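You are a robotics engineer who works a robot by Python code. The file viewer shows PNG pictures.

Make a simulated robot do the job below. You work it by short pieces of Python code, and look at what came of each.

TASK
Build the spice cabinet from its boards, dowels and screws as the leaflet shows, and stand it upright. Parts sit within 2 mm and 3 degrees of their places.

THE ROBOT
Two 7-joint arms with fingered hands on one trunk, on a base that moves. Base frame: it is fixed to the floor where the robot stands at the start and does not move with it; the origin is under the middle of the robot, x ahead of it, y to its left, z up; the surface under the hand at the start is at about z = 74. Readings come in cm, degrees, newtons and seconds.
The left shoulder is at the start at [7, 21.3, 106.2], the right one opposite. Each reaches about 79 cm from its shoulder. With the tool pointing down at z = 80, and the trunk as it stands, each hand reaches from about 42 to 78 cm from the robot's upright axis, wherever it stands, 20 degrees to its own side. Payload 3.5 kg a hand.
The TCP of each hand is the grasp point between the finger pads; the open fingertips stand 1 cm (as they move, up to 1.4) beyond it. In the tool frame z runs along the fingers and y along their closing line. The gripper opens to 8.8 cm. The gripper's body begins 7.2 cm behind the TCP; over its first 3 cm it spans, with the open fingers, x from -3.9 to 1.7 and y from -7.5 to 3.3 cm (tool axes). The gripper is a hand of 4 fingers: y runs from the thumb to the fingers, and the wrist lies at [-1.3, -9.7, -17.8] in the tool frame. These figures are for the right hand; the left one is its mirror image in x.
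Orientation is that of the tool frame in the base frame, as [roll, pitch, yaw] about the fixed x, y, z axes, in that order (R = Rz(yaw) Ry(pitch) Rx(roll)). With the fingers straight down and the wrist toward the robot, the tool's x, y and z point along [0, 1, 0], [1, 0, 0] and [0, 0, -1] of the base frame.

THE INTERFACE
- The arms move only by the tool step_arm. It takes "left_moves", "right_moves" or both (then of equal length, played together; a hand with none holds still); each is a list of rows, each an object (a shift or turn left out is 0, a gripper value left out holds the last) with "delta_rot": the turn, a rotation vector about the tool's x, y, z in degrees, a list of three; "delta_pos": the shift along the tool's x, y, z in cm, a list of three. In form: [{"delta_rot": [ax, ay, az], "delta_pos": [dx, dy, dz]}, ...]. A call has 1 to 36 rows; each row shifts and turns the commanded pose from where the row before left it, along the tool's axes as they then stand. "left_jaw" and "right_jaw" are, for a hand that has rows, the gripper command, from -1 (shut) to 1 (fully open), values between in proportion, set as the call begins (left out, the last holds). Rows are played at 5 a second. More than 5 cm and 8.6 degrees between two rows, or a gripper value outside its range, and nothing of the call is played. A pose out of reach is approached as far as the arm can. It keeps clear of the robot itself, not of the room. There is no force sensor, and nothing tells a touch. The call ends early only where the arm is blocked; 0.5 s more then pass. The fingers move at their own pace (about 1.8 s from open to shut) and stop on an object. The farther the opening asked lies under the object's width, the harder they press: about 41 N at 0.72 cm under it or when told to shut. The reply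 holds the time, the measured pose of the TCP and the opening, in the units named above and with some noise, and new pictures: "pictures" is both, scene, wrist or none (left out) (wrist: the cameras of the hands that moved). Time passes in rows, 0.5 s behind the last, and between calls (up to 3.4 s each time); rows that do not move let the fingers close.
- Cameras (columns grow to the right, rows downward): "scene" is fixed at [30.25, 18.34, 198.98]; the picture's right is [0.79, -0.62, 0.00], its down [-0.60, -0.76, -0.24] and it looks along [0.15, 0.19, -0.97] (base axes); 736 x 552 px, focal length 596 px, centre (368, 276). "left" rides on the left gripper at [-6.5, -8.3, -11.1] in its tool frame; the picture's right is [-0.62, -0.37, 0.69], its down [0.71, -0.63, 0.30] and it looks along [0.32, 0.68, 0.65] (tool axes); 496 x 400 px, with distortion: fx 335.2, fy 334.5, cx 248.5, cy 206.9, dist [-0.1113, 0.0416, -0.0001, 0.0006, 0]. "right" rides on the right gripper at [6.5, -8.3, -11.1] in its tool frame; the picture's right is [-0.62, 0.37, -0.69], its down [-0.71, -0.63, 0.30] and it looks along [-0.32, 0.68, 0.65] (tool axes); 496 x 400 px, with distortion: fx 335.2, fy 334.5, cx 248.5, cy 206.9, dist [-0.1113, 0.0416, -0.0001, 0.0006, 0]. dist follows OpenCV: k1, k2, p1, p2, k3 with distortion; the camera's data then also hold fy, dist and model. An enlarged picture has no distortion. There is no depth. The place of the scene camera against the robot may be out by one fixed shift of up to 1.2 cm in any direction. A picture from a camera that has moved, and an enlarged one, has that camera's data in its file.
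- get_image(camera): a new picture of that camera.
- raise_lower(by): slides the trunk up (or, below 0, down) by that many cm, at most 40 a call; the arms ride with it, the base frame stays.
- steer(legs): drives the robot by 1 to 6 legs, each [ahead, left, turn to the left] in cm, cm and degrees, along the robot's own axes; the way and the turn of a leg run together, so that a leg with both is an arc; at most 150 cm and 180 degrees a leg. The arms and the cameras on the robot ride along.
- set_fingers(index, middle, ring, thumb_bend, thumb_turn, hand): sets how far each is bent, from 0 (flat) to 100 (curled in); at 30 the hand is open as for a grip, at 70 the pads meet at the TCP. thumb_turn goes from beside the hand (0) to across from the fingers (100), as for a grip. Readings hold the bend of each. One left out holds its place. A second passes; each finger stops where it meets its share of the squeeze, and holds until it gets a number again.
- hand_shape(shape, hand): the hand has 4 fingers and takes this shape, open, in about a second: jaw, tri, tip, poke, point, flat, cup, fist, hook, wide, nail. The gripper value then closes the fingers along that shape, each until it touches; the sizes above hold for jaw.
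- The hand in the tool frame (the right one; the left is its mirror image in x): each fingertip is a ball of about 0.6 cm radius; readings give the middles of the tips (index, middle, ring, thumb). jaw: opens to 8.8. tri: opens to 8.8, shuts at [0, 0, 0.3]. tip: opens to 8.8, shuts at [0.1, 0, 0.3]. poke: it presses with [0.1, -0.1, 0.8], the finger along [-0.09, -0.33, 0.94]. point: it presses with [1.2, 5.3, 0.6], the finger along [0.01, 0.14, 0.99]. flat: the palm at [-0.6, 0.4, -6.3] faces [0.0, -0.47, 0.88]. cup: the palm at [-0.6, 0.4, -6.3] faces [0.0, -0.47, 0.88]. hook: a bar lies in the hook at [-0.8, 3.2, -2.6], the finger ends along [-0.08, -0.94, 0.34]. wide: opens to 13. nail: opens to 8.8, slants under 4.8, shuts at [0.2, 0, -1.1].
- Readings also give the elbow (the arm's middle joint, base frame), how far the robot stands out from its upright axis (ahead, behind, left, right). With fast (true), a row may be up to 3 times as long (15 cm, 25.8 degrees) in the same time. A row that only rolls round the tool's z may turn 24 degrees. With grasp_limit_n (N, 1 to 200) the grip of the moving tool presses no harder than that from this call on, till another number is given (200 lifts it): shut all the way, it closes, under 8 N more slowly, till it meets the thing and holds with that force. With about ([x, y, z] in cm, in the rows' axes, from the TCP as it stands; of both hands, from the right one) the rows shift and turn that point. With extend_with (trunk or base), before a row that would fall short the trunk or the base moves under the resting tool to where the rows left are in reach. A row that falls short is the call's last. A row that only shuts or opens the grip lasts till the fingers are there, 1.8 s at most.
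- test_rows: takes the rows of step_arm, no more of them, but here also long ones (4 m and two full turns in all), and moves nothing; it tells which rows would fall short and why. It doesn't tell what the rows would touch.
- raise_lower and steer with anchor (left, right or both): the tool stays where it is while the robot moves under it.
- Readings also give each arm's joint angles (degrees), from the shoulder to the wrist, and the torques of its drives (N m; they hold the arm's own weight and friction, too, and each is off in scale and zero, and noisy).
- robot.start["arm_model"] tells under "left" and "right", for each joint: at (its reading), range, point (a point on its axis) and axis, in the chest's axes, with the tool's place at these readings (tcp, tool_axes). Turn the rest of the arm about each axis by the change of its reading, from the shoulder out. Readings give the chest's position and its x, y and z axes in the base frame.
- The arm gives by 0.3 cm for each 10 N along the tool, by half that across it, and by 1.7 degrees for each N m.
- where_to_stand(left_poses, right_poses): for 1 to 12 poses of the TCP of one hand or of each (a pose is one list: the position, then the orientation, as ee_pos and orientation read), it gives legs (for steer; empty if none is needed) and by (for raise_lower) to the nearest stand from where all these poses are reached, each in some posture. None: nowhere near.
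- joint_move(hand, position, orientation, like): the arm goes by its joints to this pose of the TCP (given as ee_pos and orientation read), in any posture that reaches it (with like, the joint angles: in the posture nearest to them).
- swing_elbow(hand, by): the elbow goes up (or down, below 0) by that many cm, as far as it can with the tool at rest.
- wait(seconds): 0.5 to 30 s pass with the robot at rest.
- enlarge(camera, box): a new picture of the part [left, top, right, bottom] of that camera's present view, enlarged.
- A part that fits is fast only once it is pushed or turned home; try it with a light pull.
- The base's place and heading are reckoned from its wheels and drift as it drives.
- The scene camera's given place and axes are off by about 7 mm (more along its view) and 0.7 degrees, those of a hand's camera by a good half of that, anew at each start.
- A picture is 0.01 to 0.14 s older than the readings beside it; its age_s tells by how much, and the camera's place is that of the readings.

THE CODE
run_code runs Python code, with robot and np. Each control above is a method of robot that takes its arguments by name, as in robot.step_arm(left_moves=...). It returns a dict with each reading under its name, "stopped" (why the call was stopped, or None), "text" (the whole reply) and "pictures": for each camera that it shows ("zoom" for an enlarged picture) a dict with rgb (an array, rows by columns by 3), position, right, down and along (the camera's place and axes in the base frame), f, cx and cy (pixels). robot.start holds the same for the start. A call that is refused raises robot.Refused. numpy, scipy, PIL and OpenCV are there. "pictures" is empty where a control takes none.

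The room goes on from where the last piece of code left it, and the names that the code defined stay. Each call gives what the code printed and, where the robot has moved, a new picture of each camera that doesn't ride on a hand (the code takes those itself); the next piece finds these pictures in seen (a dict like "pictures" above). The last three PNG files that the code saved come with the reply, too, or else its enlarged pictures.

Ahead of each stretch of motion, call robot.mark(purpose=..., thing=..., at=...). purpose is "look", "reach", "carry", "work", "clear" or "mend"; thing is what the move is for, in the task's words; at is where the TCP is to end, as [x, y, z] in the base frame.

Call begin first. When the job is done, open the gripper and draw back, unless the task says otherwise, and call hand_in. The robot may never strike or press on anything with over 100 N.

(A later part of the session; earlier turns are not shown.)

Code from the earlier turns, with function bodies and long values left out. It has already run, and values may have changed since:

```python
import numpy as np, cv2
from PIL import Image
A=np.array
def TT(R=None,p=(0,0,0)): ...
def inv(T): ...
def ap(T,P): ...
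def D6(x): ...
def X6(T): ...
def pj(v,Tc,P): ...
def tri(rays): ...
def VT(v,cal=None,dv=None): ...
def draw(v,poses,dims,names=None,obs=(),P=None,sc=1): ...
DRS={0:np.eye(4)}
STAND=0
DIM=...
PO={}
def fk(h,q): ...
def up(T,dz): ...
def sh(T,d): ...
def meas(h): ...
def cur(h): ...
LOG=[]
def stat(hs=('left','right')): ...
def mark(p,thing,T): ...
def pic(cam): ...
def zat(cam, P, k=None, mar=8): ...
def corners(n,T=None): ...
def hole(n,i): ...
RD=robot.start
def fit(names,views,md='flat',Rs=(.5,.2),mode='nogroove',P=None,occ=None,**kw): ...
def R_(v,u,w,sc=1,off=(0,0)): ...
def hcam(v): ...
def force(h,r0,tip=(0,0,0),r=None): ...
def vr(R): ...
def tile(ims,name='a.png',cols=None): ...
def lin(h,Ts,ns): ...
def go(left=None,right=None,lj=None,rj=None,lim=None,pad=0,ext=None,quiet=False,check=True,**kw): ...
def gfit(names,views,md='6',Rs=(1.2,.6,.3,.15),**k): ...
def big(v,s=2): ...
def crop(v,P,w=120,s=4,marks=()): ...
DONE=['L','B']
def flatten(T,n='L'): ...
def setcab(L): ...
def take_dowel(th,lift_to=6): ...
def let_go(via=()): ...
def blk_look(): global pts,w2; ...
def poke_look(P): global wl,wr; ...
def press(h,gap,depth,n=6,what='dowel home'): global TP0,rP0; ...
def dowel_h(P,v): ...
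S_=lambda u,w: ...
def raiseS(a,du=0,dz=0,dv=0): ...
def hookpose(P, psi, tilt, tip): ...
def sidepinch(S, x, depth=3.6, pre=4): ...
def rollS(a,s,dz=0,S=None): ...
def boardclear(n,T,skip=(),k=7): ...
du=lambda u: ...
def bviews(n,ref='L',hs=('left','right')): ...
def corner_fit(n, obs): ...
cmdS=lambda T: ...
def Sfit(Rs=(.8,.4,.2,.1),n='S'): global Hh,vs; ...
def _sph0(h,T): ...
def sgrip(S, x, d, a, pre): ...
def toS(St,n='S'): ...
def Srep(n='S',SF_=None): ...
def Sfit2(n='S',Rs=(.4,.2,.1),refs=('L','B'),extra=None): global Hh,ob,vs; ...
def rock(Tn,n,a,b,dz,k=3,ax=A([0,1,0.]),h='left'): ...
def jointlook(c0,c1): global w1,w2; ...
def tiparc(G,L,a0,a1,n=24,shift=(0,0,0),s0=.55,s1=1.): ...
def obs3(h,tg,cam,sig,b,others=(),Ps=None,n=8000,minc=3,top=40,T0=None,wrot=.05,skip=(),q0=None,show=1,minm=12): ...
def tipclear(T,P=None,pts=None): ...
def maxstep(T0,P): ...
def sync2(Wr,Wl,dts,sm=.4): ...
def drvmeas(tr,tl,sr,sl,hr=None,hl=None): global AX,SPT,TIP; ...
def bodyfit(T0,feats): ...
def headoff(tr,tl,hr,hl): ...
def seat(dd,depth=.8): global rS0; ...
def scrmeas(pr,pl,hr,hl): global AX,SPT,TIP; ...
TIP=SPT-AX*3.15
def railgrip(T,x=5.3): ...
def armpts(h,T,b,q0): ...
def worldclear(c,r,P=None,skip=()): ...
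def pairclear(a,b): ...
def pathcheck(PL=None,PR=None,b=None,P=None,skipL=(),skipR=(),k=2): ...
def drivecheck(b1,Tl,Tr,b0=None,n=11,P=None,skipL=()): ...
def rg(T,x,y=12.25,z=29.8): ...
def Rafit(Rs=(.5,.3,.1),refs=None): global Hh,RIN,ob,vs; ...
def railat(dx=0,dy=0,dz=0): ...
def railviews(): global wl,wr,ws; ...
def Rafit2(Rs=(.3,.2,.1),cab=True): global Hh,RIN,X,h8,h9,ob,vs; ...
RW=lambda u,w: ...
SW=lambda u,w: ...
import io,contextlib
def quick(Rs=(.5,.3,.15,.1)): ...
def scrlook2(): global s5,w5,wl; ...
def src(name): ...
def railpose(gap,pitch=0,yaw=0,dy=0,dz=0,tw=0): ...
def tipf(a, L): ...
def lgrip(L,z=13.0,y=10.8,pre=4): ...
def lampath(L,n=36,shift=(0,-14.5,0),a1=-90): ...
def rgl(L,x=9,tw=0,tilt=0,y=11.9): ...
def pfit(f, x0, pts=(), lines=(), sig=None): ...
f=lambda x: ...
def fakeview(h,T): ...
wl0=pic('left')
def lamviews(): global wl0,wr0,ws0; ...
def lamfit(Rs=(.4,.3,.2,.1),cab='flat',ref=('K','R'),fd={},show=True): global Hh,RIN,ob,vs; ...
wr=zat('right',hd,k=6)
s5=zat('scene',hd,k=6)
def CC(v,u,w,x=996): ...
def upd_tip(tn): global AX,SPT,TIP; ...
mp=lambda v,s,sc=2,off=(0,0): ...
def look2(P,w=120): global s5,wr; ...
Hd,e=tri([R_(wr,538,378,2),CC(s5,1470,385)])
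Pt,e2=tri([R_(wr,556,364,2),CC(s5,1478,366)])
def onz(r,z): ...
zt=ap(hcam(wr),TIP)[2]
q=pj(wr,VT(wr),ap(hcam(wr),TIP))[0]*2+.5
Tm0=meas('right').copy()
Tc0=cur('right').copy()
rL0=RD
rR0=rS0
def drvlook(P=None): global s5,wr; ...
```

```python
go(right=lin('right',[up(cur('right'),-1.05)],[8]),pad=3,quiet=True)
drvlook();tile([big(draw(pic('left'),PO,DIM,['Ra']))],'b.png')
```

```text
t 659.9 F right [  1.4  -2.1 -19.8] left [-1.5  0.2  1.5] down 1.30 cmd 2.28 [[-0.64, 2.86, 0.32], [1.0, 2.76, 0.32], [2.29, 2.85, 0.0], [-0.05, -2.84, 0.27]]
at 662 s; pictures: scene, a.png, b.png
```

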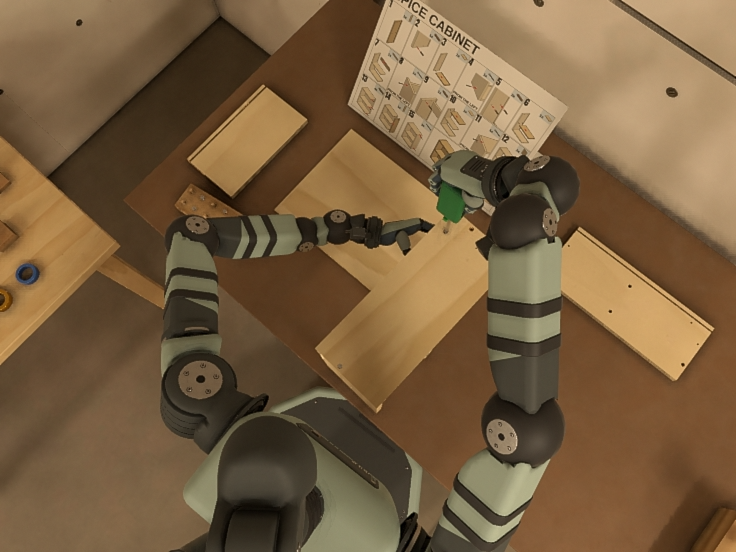

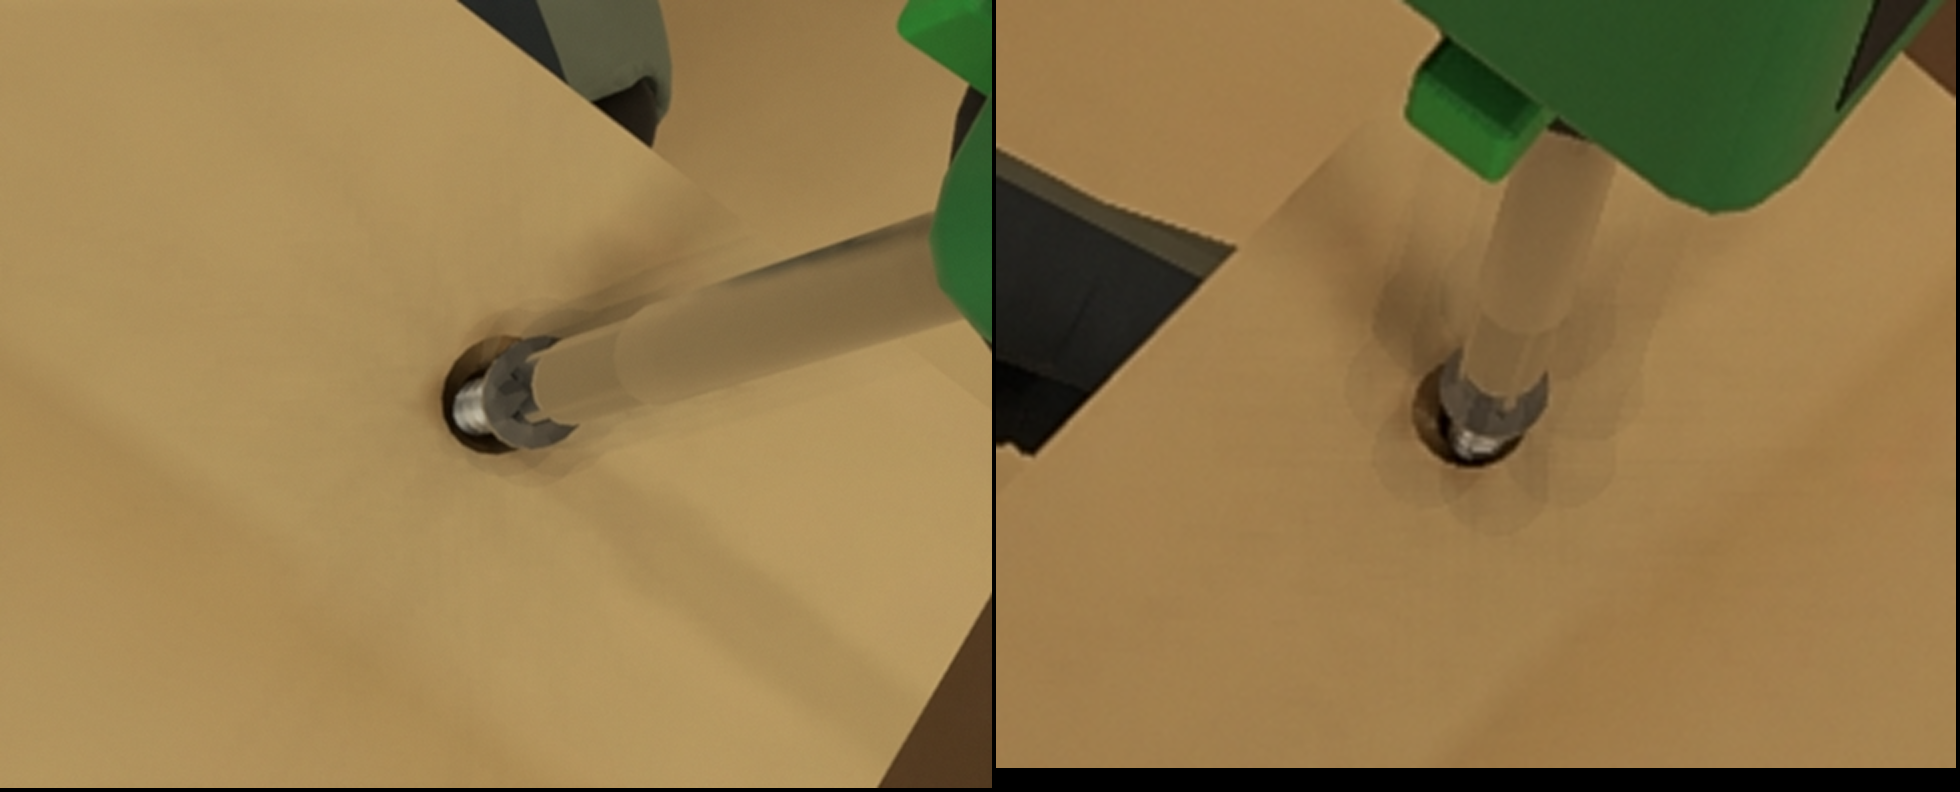

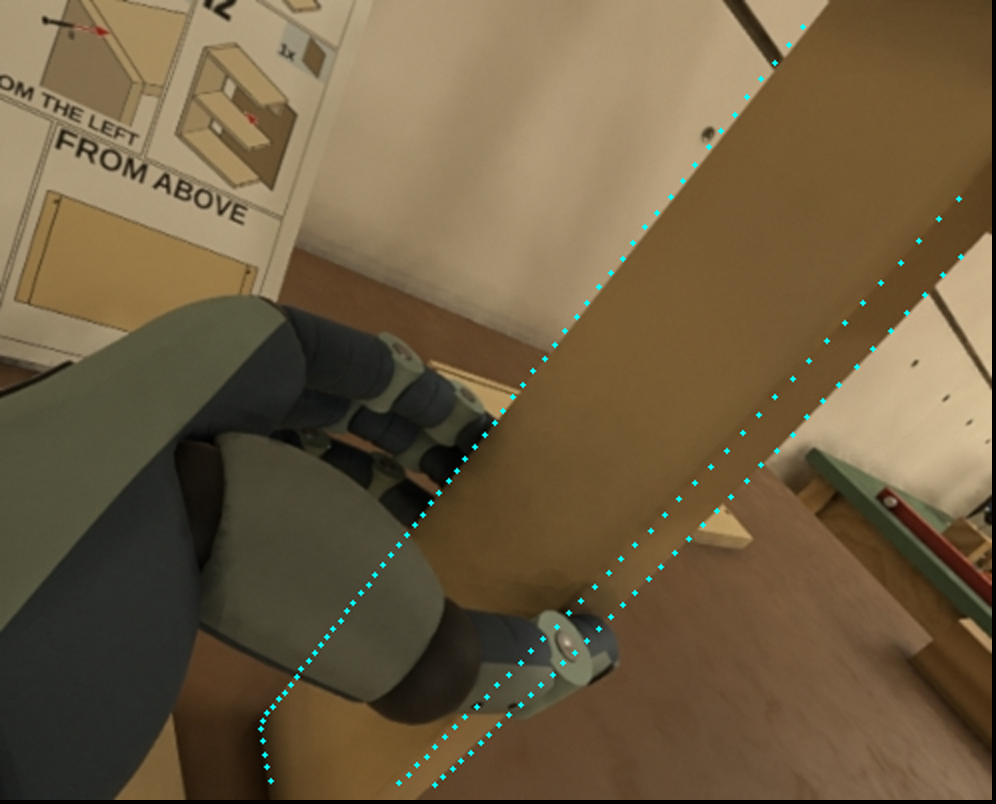

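```python
go(right=lin('right',[sh(cur('right'),[-.05,.15,-.3]),sh(cur('right'),[-.05,.15,-.8])],[6,14]),quiet=True)
drvlook();a_=Image.open('a.png').copy()
with contextlib.redirect_stdout(io.StringIO()): lamfit(Rs=(.2,.1),show=False,ref=('R',))
d=inv(PO['L'])@PO['Ra'];print('foot off',(ap(d,[26.5,11.95,29.8])-[26.5,11.95,29.8]).round(2),'rot',vr(d[:3,:3]).round(2))
tile([big(draw(wl0,PO,DIM,['Ra']))],'b.png');print(force('right',rR0,TIP))
```

```text
t 668.4 F right [  0.   -2.  -17.9] left [-1.9 -1.2 -0.7] down 2.12 cmd 3.08 [[-0.56, 1.58, 0.2], [0.87, 1.79, 0.32], [2.26, 2.42, -0.01], [-0.17, -0.8, -0.16]]
foot off [-0.01 -0.44  0.34] rot [ 0.62 -0.77 -1.01]
[  0.   -2.  -17.9]
at 675 s; pictures: scene, a.png, b.png
```

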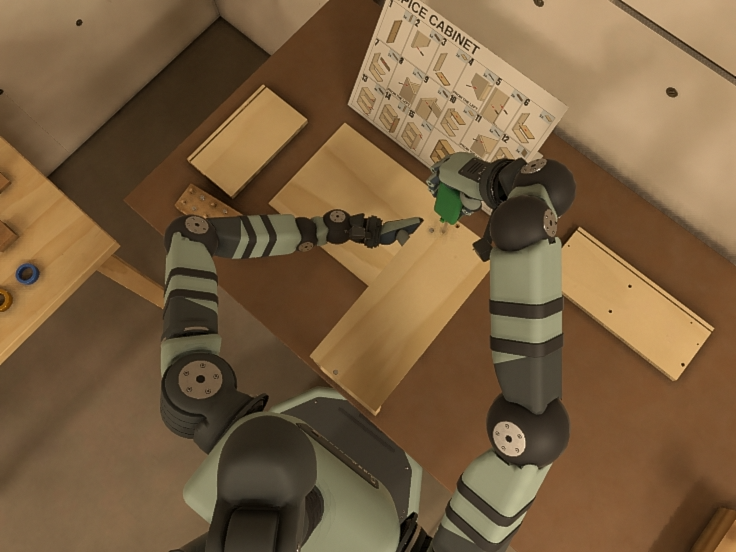

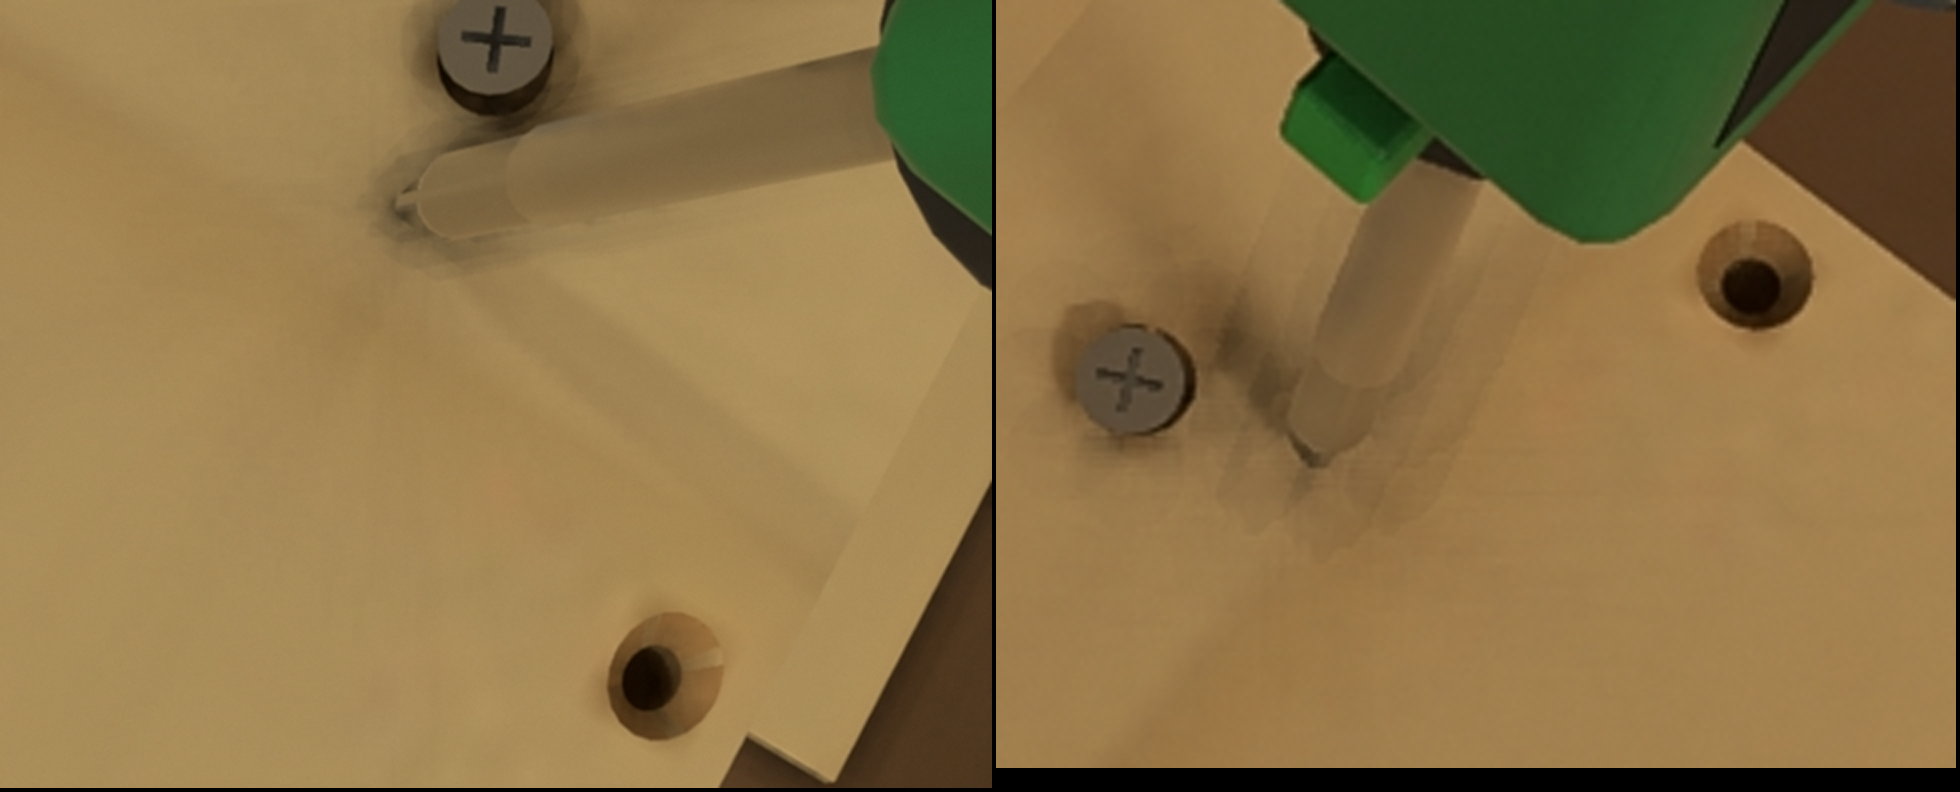

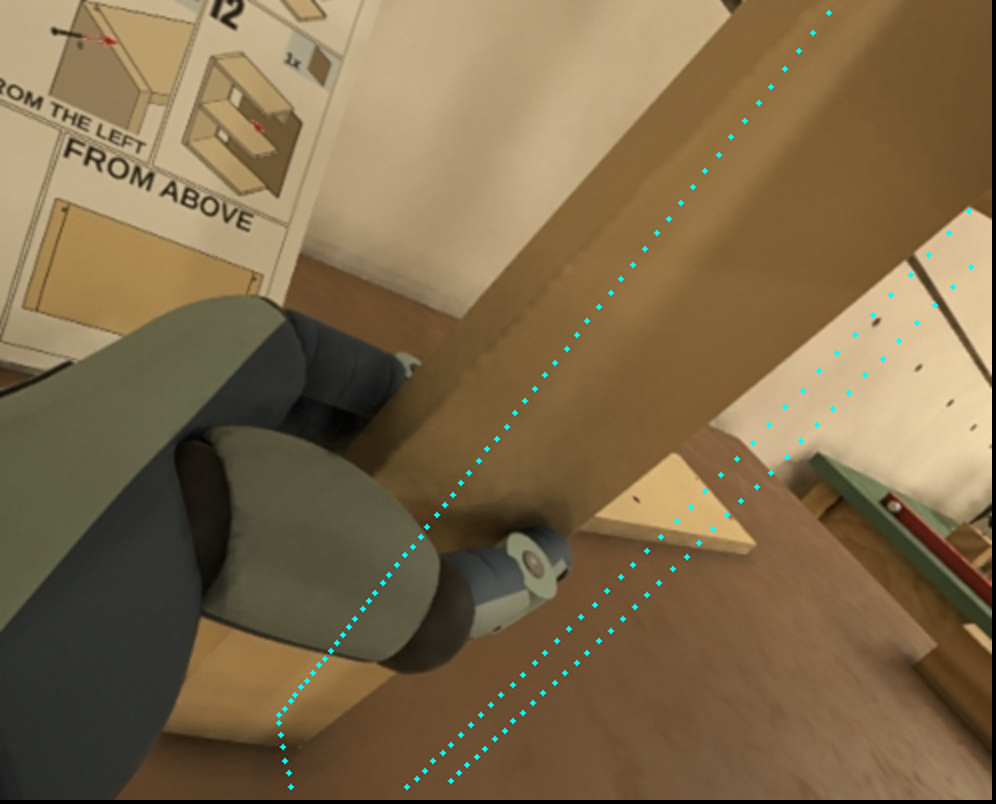

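```python
mark('mend','screwdriver (bit slipped off the head)',up(cur('right'),4))
go(right=lin('right',[up(cur('right'),4)],[6]));stat('left');print(RD['left_fingertips'],RD['left_bend'])
ws0=zat('scene',np.r_[corners('K'),corners('L'),corners('B')],mar=20);wl0=pic('left');wr0=pic('right')
tile([big(draw(wl0,PO,DIM)),big(draw(wr0,PO,DIM))],'a.png');tile([draw(ws0,PO,DIM,sc=1.35),big(zat('right',hole('L',9),k=4))],'b.png')
```

```text
right t 678 p [ 65.83  25.28 120.09] dp [0.3  0.46 0.25] dr [-0.07  0.11  0.48] open 2.7 q [135, -11, 59, 31, 49, -78, -88] elb [ 43.   2. 130.]
left t 678 p [66.95 25.04 85.86] dp [0.54 0.16 0.16] dr [-0.04 -0.46 -0.71] open 1.79 q [62, 51, 80, 89, -22, -25, -22] elb [ 37.  57. 100.]
[[-0.57, 1.49, 0.29], [1.03, 1.73, 0.35], [2.25, 1.97, 0.04], [-0.27, -0.86, 0.01]] [62.0, 60.0, 57.0, 62.0, 100.0]
at 678 s; pictures: scene, a.png, b.png
```

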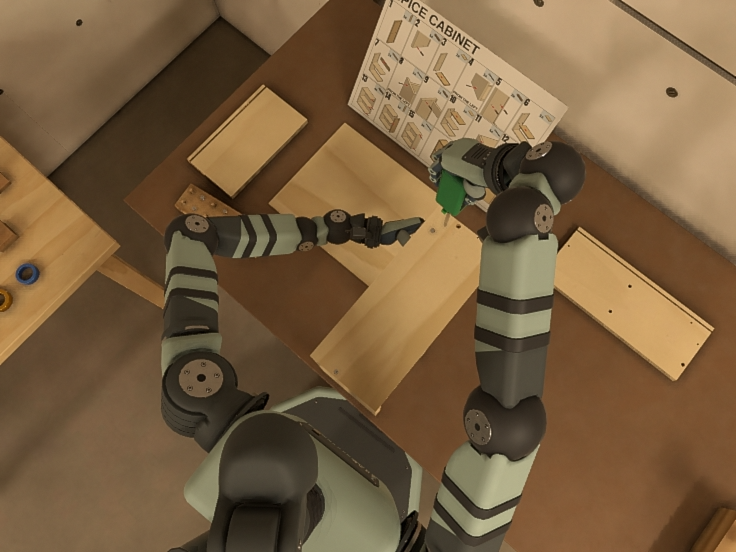

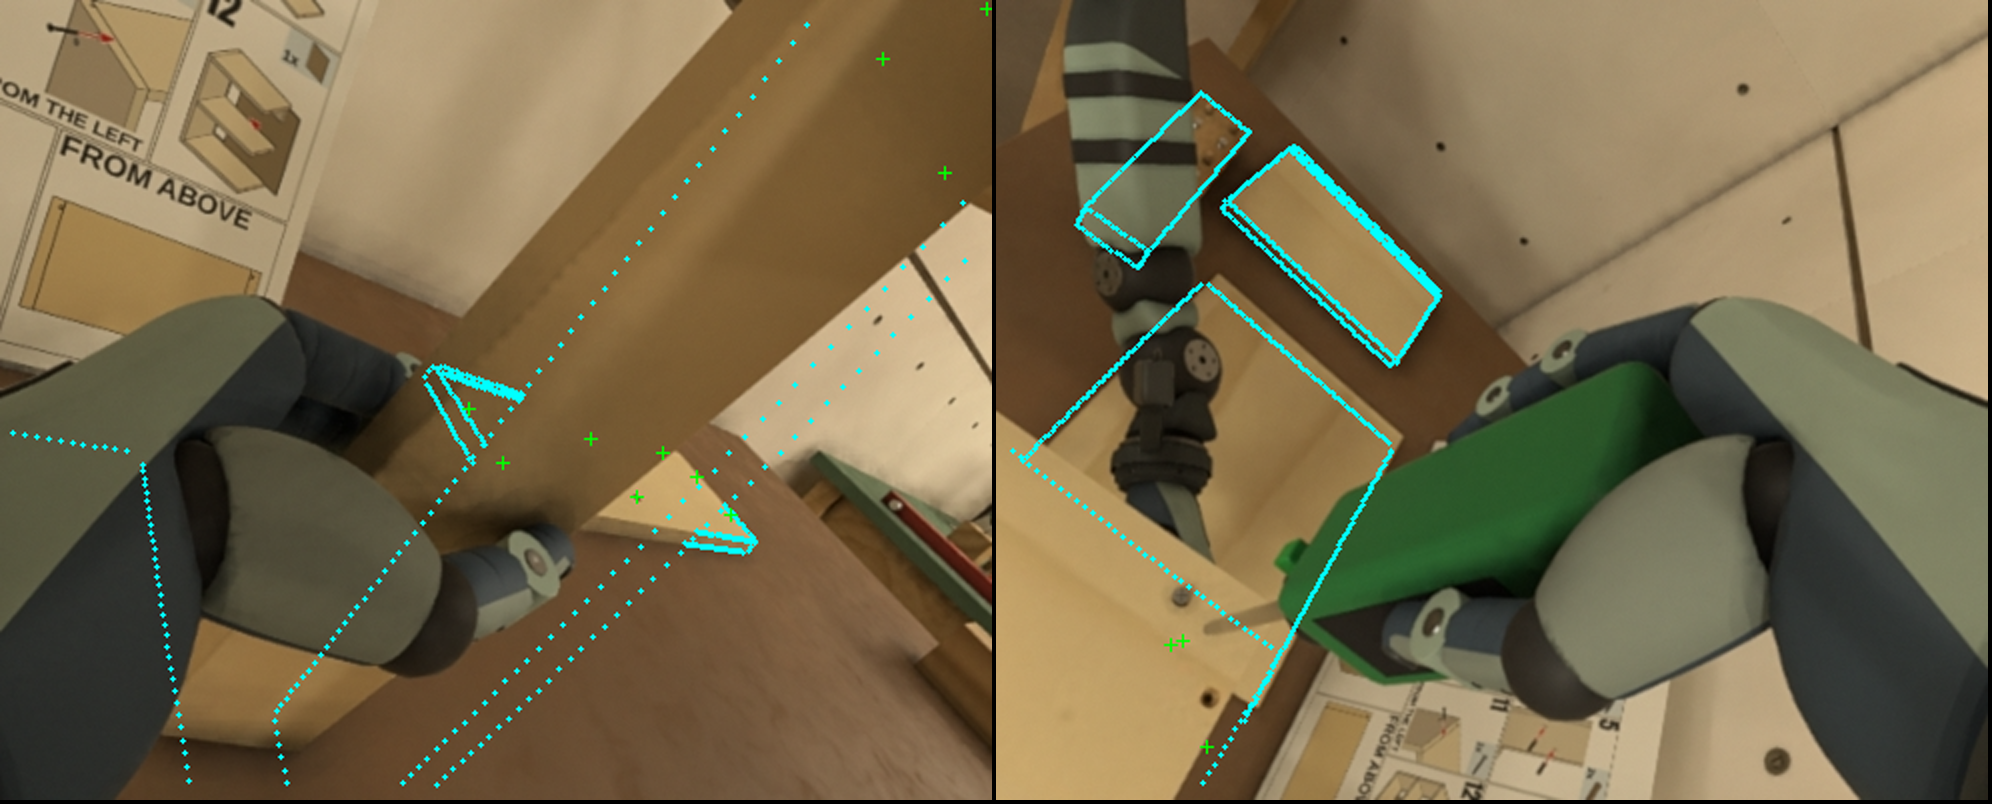

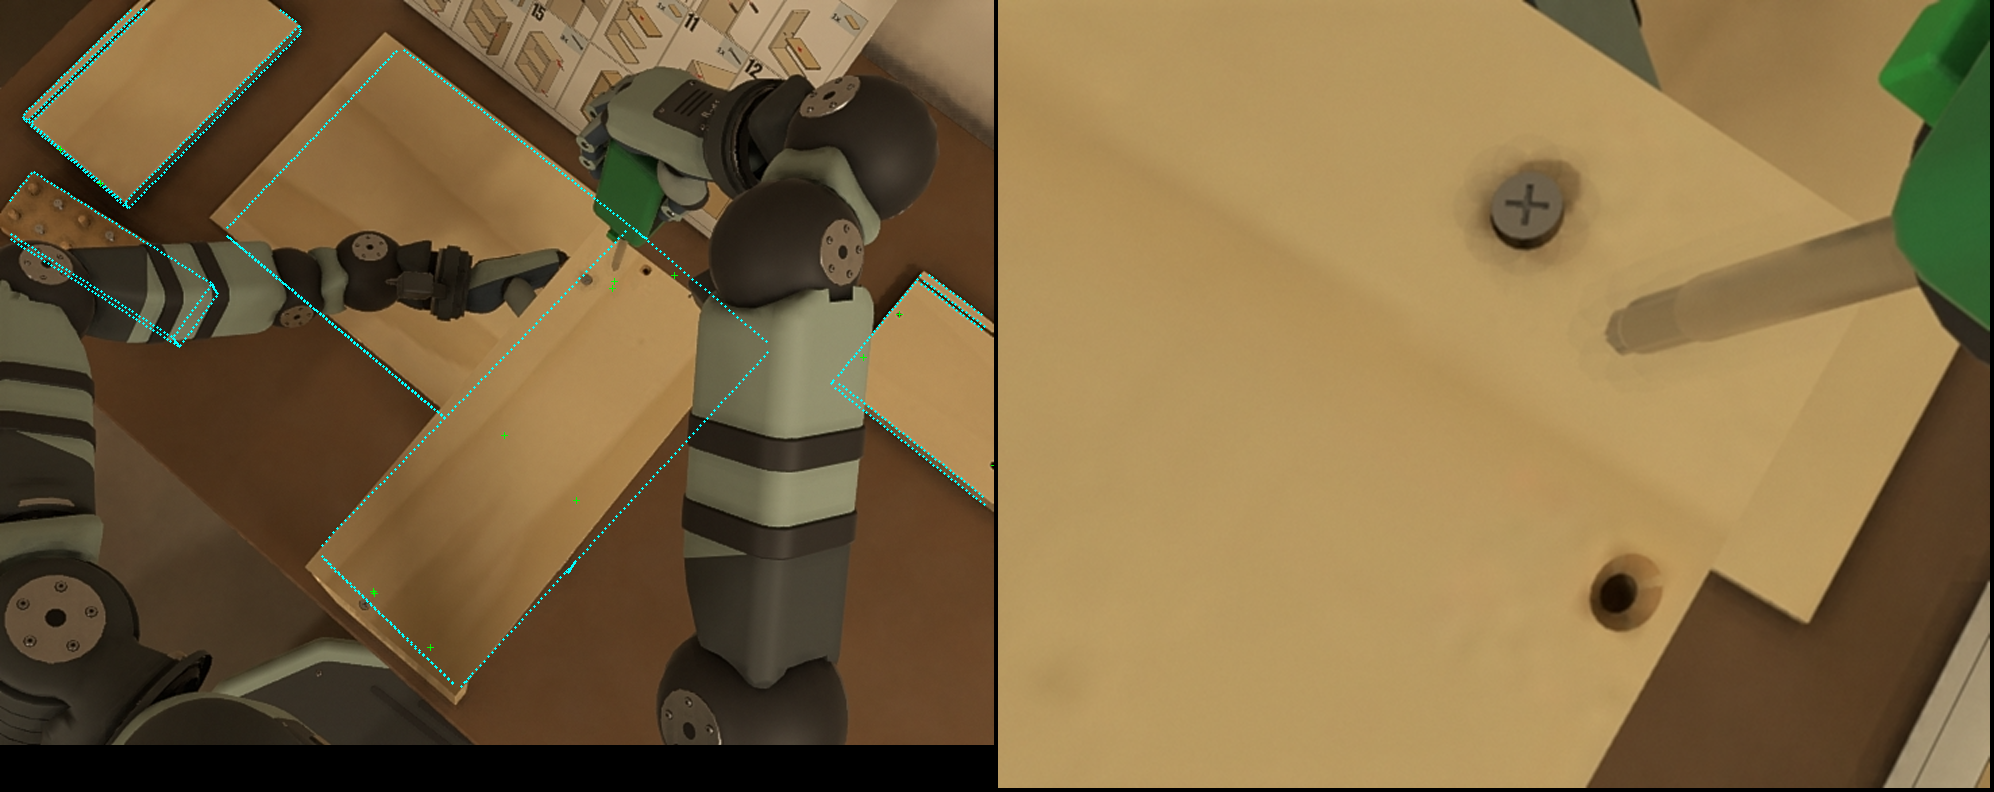

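```python
LA0=PO['L'].copy()
f=lambda x:TT(None,[50,20,90])@D6(x)@TT(None,[-50,-20,-90])@LA0
x,T=pfit(f,np.zeros(6),pts=[(ws0,1.35,(306,567),[0,14,0]),(ws0,1.35,(364,604),[0,9,.75]),(ws0,1.35,(645,270),[0,9,33.25]),(ws0,1.35,(455,704),[26.5,0,0])],sig=[9,9,.05,.1,.1,20])
setcab(flatten(T,'B'));PO['K']=sh(PO['K'],[0,1.7,0])
sv=[ws0,zat('scene',corners('K')),zat('scene',ap(PO['L'],[0,7,0]),k=4),zat('scene',ap(PO['L'],[0,10,32]),k=5)]
fit(['K'],sv[:2]);gfit(DONE,sv,md='6',Rs=(.5,.25,.1),mode='sil');print(PO['L'].round(3),X6(PO['K']));print(corners('B').round(2),corners('K').round(1))
x,T=pfit(lambda x:railpose(*x),[0.,5,0,0,0,75],
  pts=[(wl0,2,(302,748),[26.5,11.28,32.3])],
  lines=[(wl0,2,(738,5),[1.5,12.62,27.3],[26,12.62,27.3]),(wl0,2,(350,445),[1.5,12.62,27.3],[26,12.62,27.3]),(wl0,2,(790,60),[1.5,11.28,27.3],[26,11.28,27.3]),(wl0,2,(400,465),[1.5,11.28,27.3],[26,11.28,27.3]),(wl0,2,(965,207),[1.5,11.28,32.3],[26,11.28,32.3]),(wl0,2,(590,522),[1.5,11.28,32.3],[26,11.28,32.3]),(wl0,2,(165,737),[26.5,11.28,27.3],[26.5,11.28,32.3])],sig=[.1,30,30,.1,.1,60])
PO['Ra']=T;print(corners('Ra').round(2));RIN=inv(hcam(wl0))@T;print(ap(inv(RIN),RD['left_fingertips']).round(2))
tile([big(draw(wl0,PO,DIM)),draw(ws0,PO,DIM,sc=1.35)],'a.png')
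```

```text
[-0.87  0.68 -0.03  0.11 -0.07  3.56] res 0.08
edges 241 med 0.009 p90 0.020 | pts 0 med 0.000 max 0.000
edges 325 med 0.011 p90 0.067 | pts 7 med 0.007 max 0.102
[[-1.10000e-02 -1.90000e-02  1.00000e+00  3.57290e+01]
 [-3.00000e-03  1.00000e+00  1.90000e-02  1.39650e+01]
 [-1.00000e+00 -3.00000e-03 -1.10000e-02  1.01008e+02]
 [ 0.00000e+00  0.00000e+00  0.00000e+00  1.00000e+00]] [ 54.35893773  29.153555    87.18455114 -89.99921593  -0.44067518
   0.44067518]
[[35.71 13.96 99.51]
 [37.21 13.99 99.49]
 [35.44 27.96 99.46]
 [36.94 27.99 99.45]
 [35.43 13.88 74.51]
 [36.93 13.9  74.49]
 [35.16 27.87 74.47]
 [36.66 27.9  74.45]] [[55.3 30.2 74.3]
 [55.  62.2 74.3]
 [55.3 30.2 74. ]
 [55.  62.2 74. ]
 [81.3 30.4 74.3]
 [81.  62.4 74.3]
 [81.3 30.4 74. ]
 [81.  62.4 74. ]]
[-4.000e-02  4.100e-01 -9.350e+00  1.200e-01  2.000e-02  9.996e+01] res 0.14
[[65.01 29.17 99.15]
 [64.26 24.25 99.  ]
 [66.33 28.97 99.35]
 [65.57 24.04 99.2 ]
 [68.79 29.35 74.44]
 [68.04 24.42 74.29]
 [70.1  29.14 74.64]
 [69.35 24.22 74.49]]
[[14.42 13.12 31.62]
 [16.04 13.13 31.61]
 [17.26 13.17 31.25]
 [14.37 10.74 31.52]]
at 678 s; pictures: a.png
```

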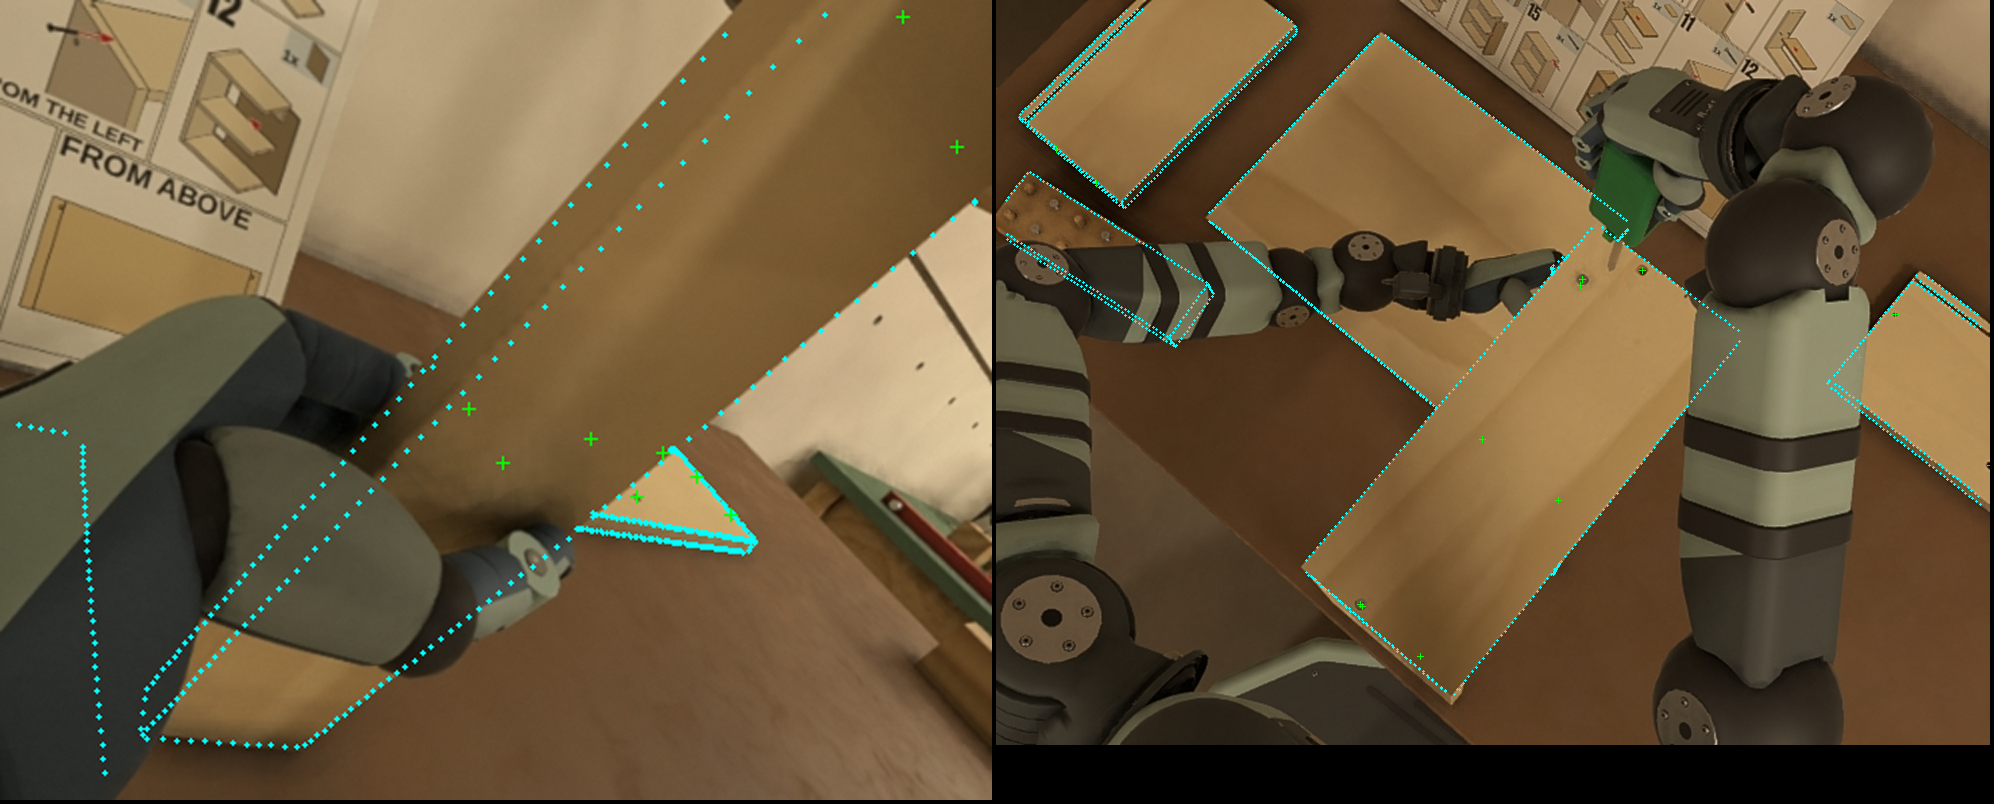

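```python
def wrench(h,r,r0,tip,ax=(0,0,1)):
    T,P,Xx=fk(h,r[h+'_joint angles']);p=ap(T,tip);J=np.cross(Xx,(p-P)/100);a=T[:3,:3]@A(ax,float)
    J=np.c_[J,Xx@a];dt=A(r[h+'_joint torques'])-A(r0[h+'_joint torques']);w=1/A([.3,.3,.15,.15,.04,.04,.025])
    F,res,_,_=np.linalg.lstsq(J*w[:,None],dt*w,rcond=None);C=(DRS[STAND][:3,:3]@A(r['chest axes']).T)
    sd=np.sqrt(np.diag(np.linalg.inv((J*w[:,None]).T@(J*w[:,None]))))
    return (C@F[:3]).round(1),F[3].round(2),sd[3].round(2),res.round(1)
for r in LOG[-6:]: print(r['time_s'],r['right_joint torques'],wrench('right',r,rR0,TIP),r['right_fingertips'])
print()
for i in range(241,254): print(LOG[i]['time_s'],wrench('right',LOG[i],LOG[240],[-.7,-.7,16.6]))
print()
for i,r in enumerate(LOG[:140]):
    if 'right_joint angles' in r and 2.3<r['right_opening']<3:
        T,P,Xx=fk('right',r['right_joint angles']);z=A(r['chest axes']).T@T[:3,2]
        if abs(z[2])<.15: print(i,r['time_s'],r['right_ee_pos'],r['right_joint torques'])
```

```text
652.4 [9.76, -3.48, 6.38, -3.44, -1.5, -0.21, 0.03] (array([ 0.2,  2.3, -0.1]), np.float64(-0.12), np.float64(0.03), array([1441.3])) [[0.44, 2.21, 0.37], [-0.92, 2.22, 0.28], [-2.43, 2.26, 0.0], [-0.21, -2.49, 0.24]]
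656.2 [11.69, 4.69, 2.6, -5.97, -1.0, -0.18, 0.04] (array([0., 0., 0.]), np.float64(0.0), np.float64(0.03), array([0.])) [[0.44, 2.21, 0.37], [-1.06, 2.29, 0.32], [-2.35, 2.21, 0.0], [-0.21, -2.61, 0.27]]
657.6 [9.79, 4.19, 2.63, -4.19, -0.65, -0.05, -0.02] (array([ 0.1,  0.4, -5.4]), np.float64(-0.03), np.float64(0.03), array([41.8])) [[0.44, 2.21, 0.37], [-0.94, 2.16, 0.23], [-2.35, 2.21, 0.0], [-0.18, -2.51, 0.29]]
659.9 [4.68, 1.8, -0.05, 0.13, 0.88, 1.16, -0.01] (array([  1.8,  -0.6, -21.4]), np.float64(0.35), np.float64(0.03), array([322.8])) [[0.72, 2.18, 0.34], [-0.81, 2.3, 0.23], [-2.25, 2.55, -0.03], [-0.41, -2.59, 0.19]]
668.4 [6.0, 0.98, -0.5, -0.11, 1.02, 0.49, -0.06] (array([  0.2,  -1.7, -18.9]), np.float64(0.02), np.float64(0.03), array([243.5])) [[0.93, 2.19, 0.3], [-0.84, 2.42, 0.3], [-2.3, 2.59, 0.01], [-0.23, -2.5, 0.1]]
677.7 [11.19, 5.24, 2.43, -5.79, -0.84, 0.05, -0.03] (array([ 0.5, -0.8, -1. ]), np.float64(0.04), np.float64(0.03), array([10.])) [[0.93, 2.19, 0.3], [-0.84, 2.42, 0.3], [-2.3, 2.59, 0.01], [-0.23, -2.5, 0.1]]

564.3 (array([-0.6,  5.9,  0.2]), np.float64(0.09), np.float64(0.03), array([1.8]))
566.2 (array([-0.2, 11.6,  0.3]), np.float64(0.08), np.float64(0.03), array([14.7]))
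570.3 (array([-0.5,  9.2,  0. ]), np.float64(0.08), np.float64(0.03), array([3.3]))
573.5 (array([-0.4, 17.7, -0.3]), np.float64(0.17), np.float64(0.03), array([65.8]))
582.7 (array([-0. ,  8. , -0.5]), np.float64(0.18), np.float64(0.03), array([16.1]))
584.2 (array([-0.7,  2.7, -0.6]), np.float64(0.14), np.float64(0.03), array([3.9]))
586.0 (array([ 0.1,  3.9, -1.1]), np.float64(0.07), np.float64(0.03), array([13.6]))
587.3 (array([-0.6,  2.6, -0.4]), np.float64(0.07), np.float64(0.03), array([6.1]))
589.3 (array([-0.4,  2. , -0.7]), np.float64(0.07), np.float64(0.03), array([12.8]))
590.5 (array([-0.3,  2.8, -0.8]), np.float64(0.01), np.float64(0.03), array([2.3]))
592.9 (array([-0.4,  4.7, -0.7]), np.float64(0.07), np.float64(0.03), array([12.3]))
594.9 (array([-1.1,  2.4,  0.4]), np.float64(0.14), np.float64(0.03), array([0.3]))
598.2 (array([-0.1,  0.1, -0. ]), np.float64(-0.0), np.float64(0.03), array([1.9]))

90 224.2 [39.33, -12.83, 83.63] [8.68, -0.76, 5.91, 1.37, -2.57, -0.45, 0.05]
91 226.0 [39.34, -12.85, 83.63] [8.6, -0.31, 5.77, 1.49, -2.58, -0.44, 0.05]
92 227.5 [39.98, -11.53, 83.66] [8.38, -0.3, 5.78, 1.5, -2.77, -0.35, 0.03]
93 229.0 [39.94, -10.15, 83.51] [8.39, -3.7, 6.93, 5.49, -2.95, -1.57, 0.05]
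94 239.5 [40.27, -10.2, 83.62] [8.76, -0.35, 5.87, 0.9, -2.79, -0.54, 0.1]
95 241.4 [41.19, -9.47, 84.18] [9.95, -0.4, 6.07, 2.01, -2.75, -0.59, 0.05]
96 242.9 [41.41, -8.96, 83.92] [9.24, -5.56, 7.35, 5.98, -2.78, -1.73, 0.09]
97 246.9 [41.2, -8.81, 84.03] [9.15, -4.1, 6.86, 4.72, -2.72, -1.59, 0.12]
98 247.8 [41.31, -8.89, 84.06] [10.04, -0.09, 5.8, 1.68, -2.61, -0.6, 0.06]
99 250.3 [41.27, -8.12, 84.09] [8.46, -8.2, 7.96, 8.65, -2.88, -2.65, 0.12]
100 256.8 [40.97, -7.11, 84.04] [9.09, -7.97, 7.71, 9.76, -2.63, -2.6, 0.14]
101 260.6 [40.91, -6.87, 84.08] [8.6, -8.73, 8.05, 9.83, -2.62, -2.81, 0.2]
102 262.9 [40.89, -6.6, 84.08] [8.96, -7.9, 7.7, 8.99, -2.61, -2.57, 0.22]
103 263.5 [40.88, -6.59, 84.08] [9.02, -7.93, 7.97, 9.04, -2.63, -2.57, 0.21]
104 264.0 [40.88, -6.58, 84.08] [8.96, -7.75, 7.97, 9.0, -2.63, -2.53, 0.24]
105 266.2 [40.86, -6.22, 84.12] [8.11, -9.75, 8.02, 10.68, -2.56, -3.03, 0.19]
106 268.7 [40.79, -6.14, 84.2] [8.51, -10.79, 8.48, 12.66, -2.41, -3.6, 0.3]
107 270.8 [41.41, -10.06, 84.15] [9.1, 0.11, 5.8, 0.49, -2.76, -0.38, 0.02]
108 276.5 [26.66, -37.24, 90.02] [1.7, -3.53, 6.62, 1.48, -0.85, -1.47, 0.04]
109 279.1 [26.67, -37.23, 90.02] [1.55, -3.24, 6.72, 1.59, -0.83, -1.54, 0.05]
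110 284.2 [26.68, -37.26, 90.01] [1.29, -3.1, 6.62, 1.49, -0.94, -1.53, 0.04]
111 284.8 [26.62, -37.16, 89.93] [1.62, -3.38, 6.69, 2.08, -0.86, -1.38, 0.08]
112 289.8 [26.59, -37.11, 89.96] [1.18, -3.42, 6.59, 1.49, -0.81, -1.51, 0.05]
113 290.7 [26.59, -37.13, 89.94] [1.47, -3.32, 6.66, 1.51, -0.87, -1.48, 0.06]
114 292.9 [37.17, -30.05, 89.91] [1.13, -3.08, 6.85, 1.56, -0.89, -1.48, 0.06]
115 296.7 [37.26, -30.06, 90.04] [1.32, -3.2, 6.77, 1.61, -0.85, -1.49, 0.03]
116 298.0 [37.28, -30.06, 90.04] [1.53, -3.28, 6.97, 1.42, -0.87, -1.48, 0.07]
117 299.4 [37.27, -30.07, 90.04] [1.53, -3.13, 6.95, 1.42, -0.83, -1.49, 0.07]
118 301.8 [37.28, -30.07, 90.03] [1.67, -3.73, 6.76, 1.65, -0.82, -1.47, 0.04]
119 307.1 [37.28, -29.98, 90.01] [1.64, -3.43, 6.72, 1.53, -0.86, -1.48, 0.06]
120 308.2 [37.27, -29.96, 90.02] [1.08, -3.47, 6.85, 1.39, -0.87, -1.5, 0.07]
121 310.1 [37.28, -29.97, 90.01] [1.44, -3.4, 6.73, 1.52, -0.9, -1.48, 0.08]
122 313.0 [37.27, -29.98, 90.01] [1.61, -3.63, 6.66, 1.41, -0.87, -1.48, 0.06]
123 318.9 [37.28, -29.93, 90.0] [1.52, -3.22, 6.85, 1.53, -0.87, -1.45, 0.05]
124 320.3 [37.29, -29.93, 90.0] [1.59, -3.12, 6.74, 1.41, -0.83, -1.48, 0.06]
125 322.0 [37.29, -29.94, 90.0] [1.61, -3.25, 6.81, 1.61, -0.87, -1.5, 0.07]
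126 324.4 [37.28, -29.93, 90.0] [1.64, -3.49, 6.84, 1.59, -0.87, -1.47, 0.07]
127 329.6 [37.24, -30.0, 90.07] [1.3, -3.42, 6.67, 1.45, -0.88, -1.48, 0.06]
128 330.8 [37.24, -29.99, 90.08] [1.32, -3.43, 6.56, 1.28, -0.83, -1.56, 0.04]
129 332.5 [37.23, -30.0, 90.07] [1.59, -3.53, 6.76, 1.46, -0.84, -1.46, 0.04]
130 335.4 [37.23, -30.0, 90.08] [1.62, -3.57, 6.87, 1.74, -0.87, -1.45, 0.06]
131 337.0 [37.24, -30.0, 90.07] [1.29, -3.33, 6.81, 1.5, -0.88, -1.48, 0.06]
132 339.1 [37.24, -30.0, 90.07] [1.56, -3.39, 6.69, 1.41, -0.87, -1.52, 0.07]
133 341.0 [37.05, -30.04, 90.06] [1.85, -4.06, 6.48, 1.08, -0.95, -1.51, 0.04]
134 342.3 [37.15, -29.98, 89.97] [1.57, -3.19, 7.12, 1.6, -0.77, -1.49, 0.02]
135 344.4 [37.27, -30.08, 90.0] [1.69, -2.97, 6.74, 1.48, -0.88, -1.5, 0.04]
136 347.1 [36.97, -29.98, 90.1] [1.27, -3.62, 6.86, 1.07, -0.78, -1.56, 0.03]
137 348.8 [37.29, -29.96, 89.97] [1.38, -3.27, 6.78, 1.96, -0.83, -1.42, 0.08]
138 350.5 [37.29, -29.94, 89.95] [1.29, -3.38, 6.74, 1.65, -0.85, -1.46, 0.05]
139 351.4 [37.29, -29.94, 89.94] [1.68, -3.22, 6.86, 1.49, -0.86, -1.49, 0.04]
at 678 s; pictures: none, as the robot has not moved
```

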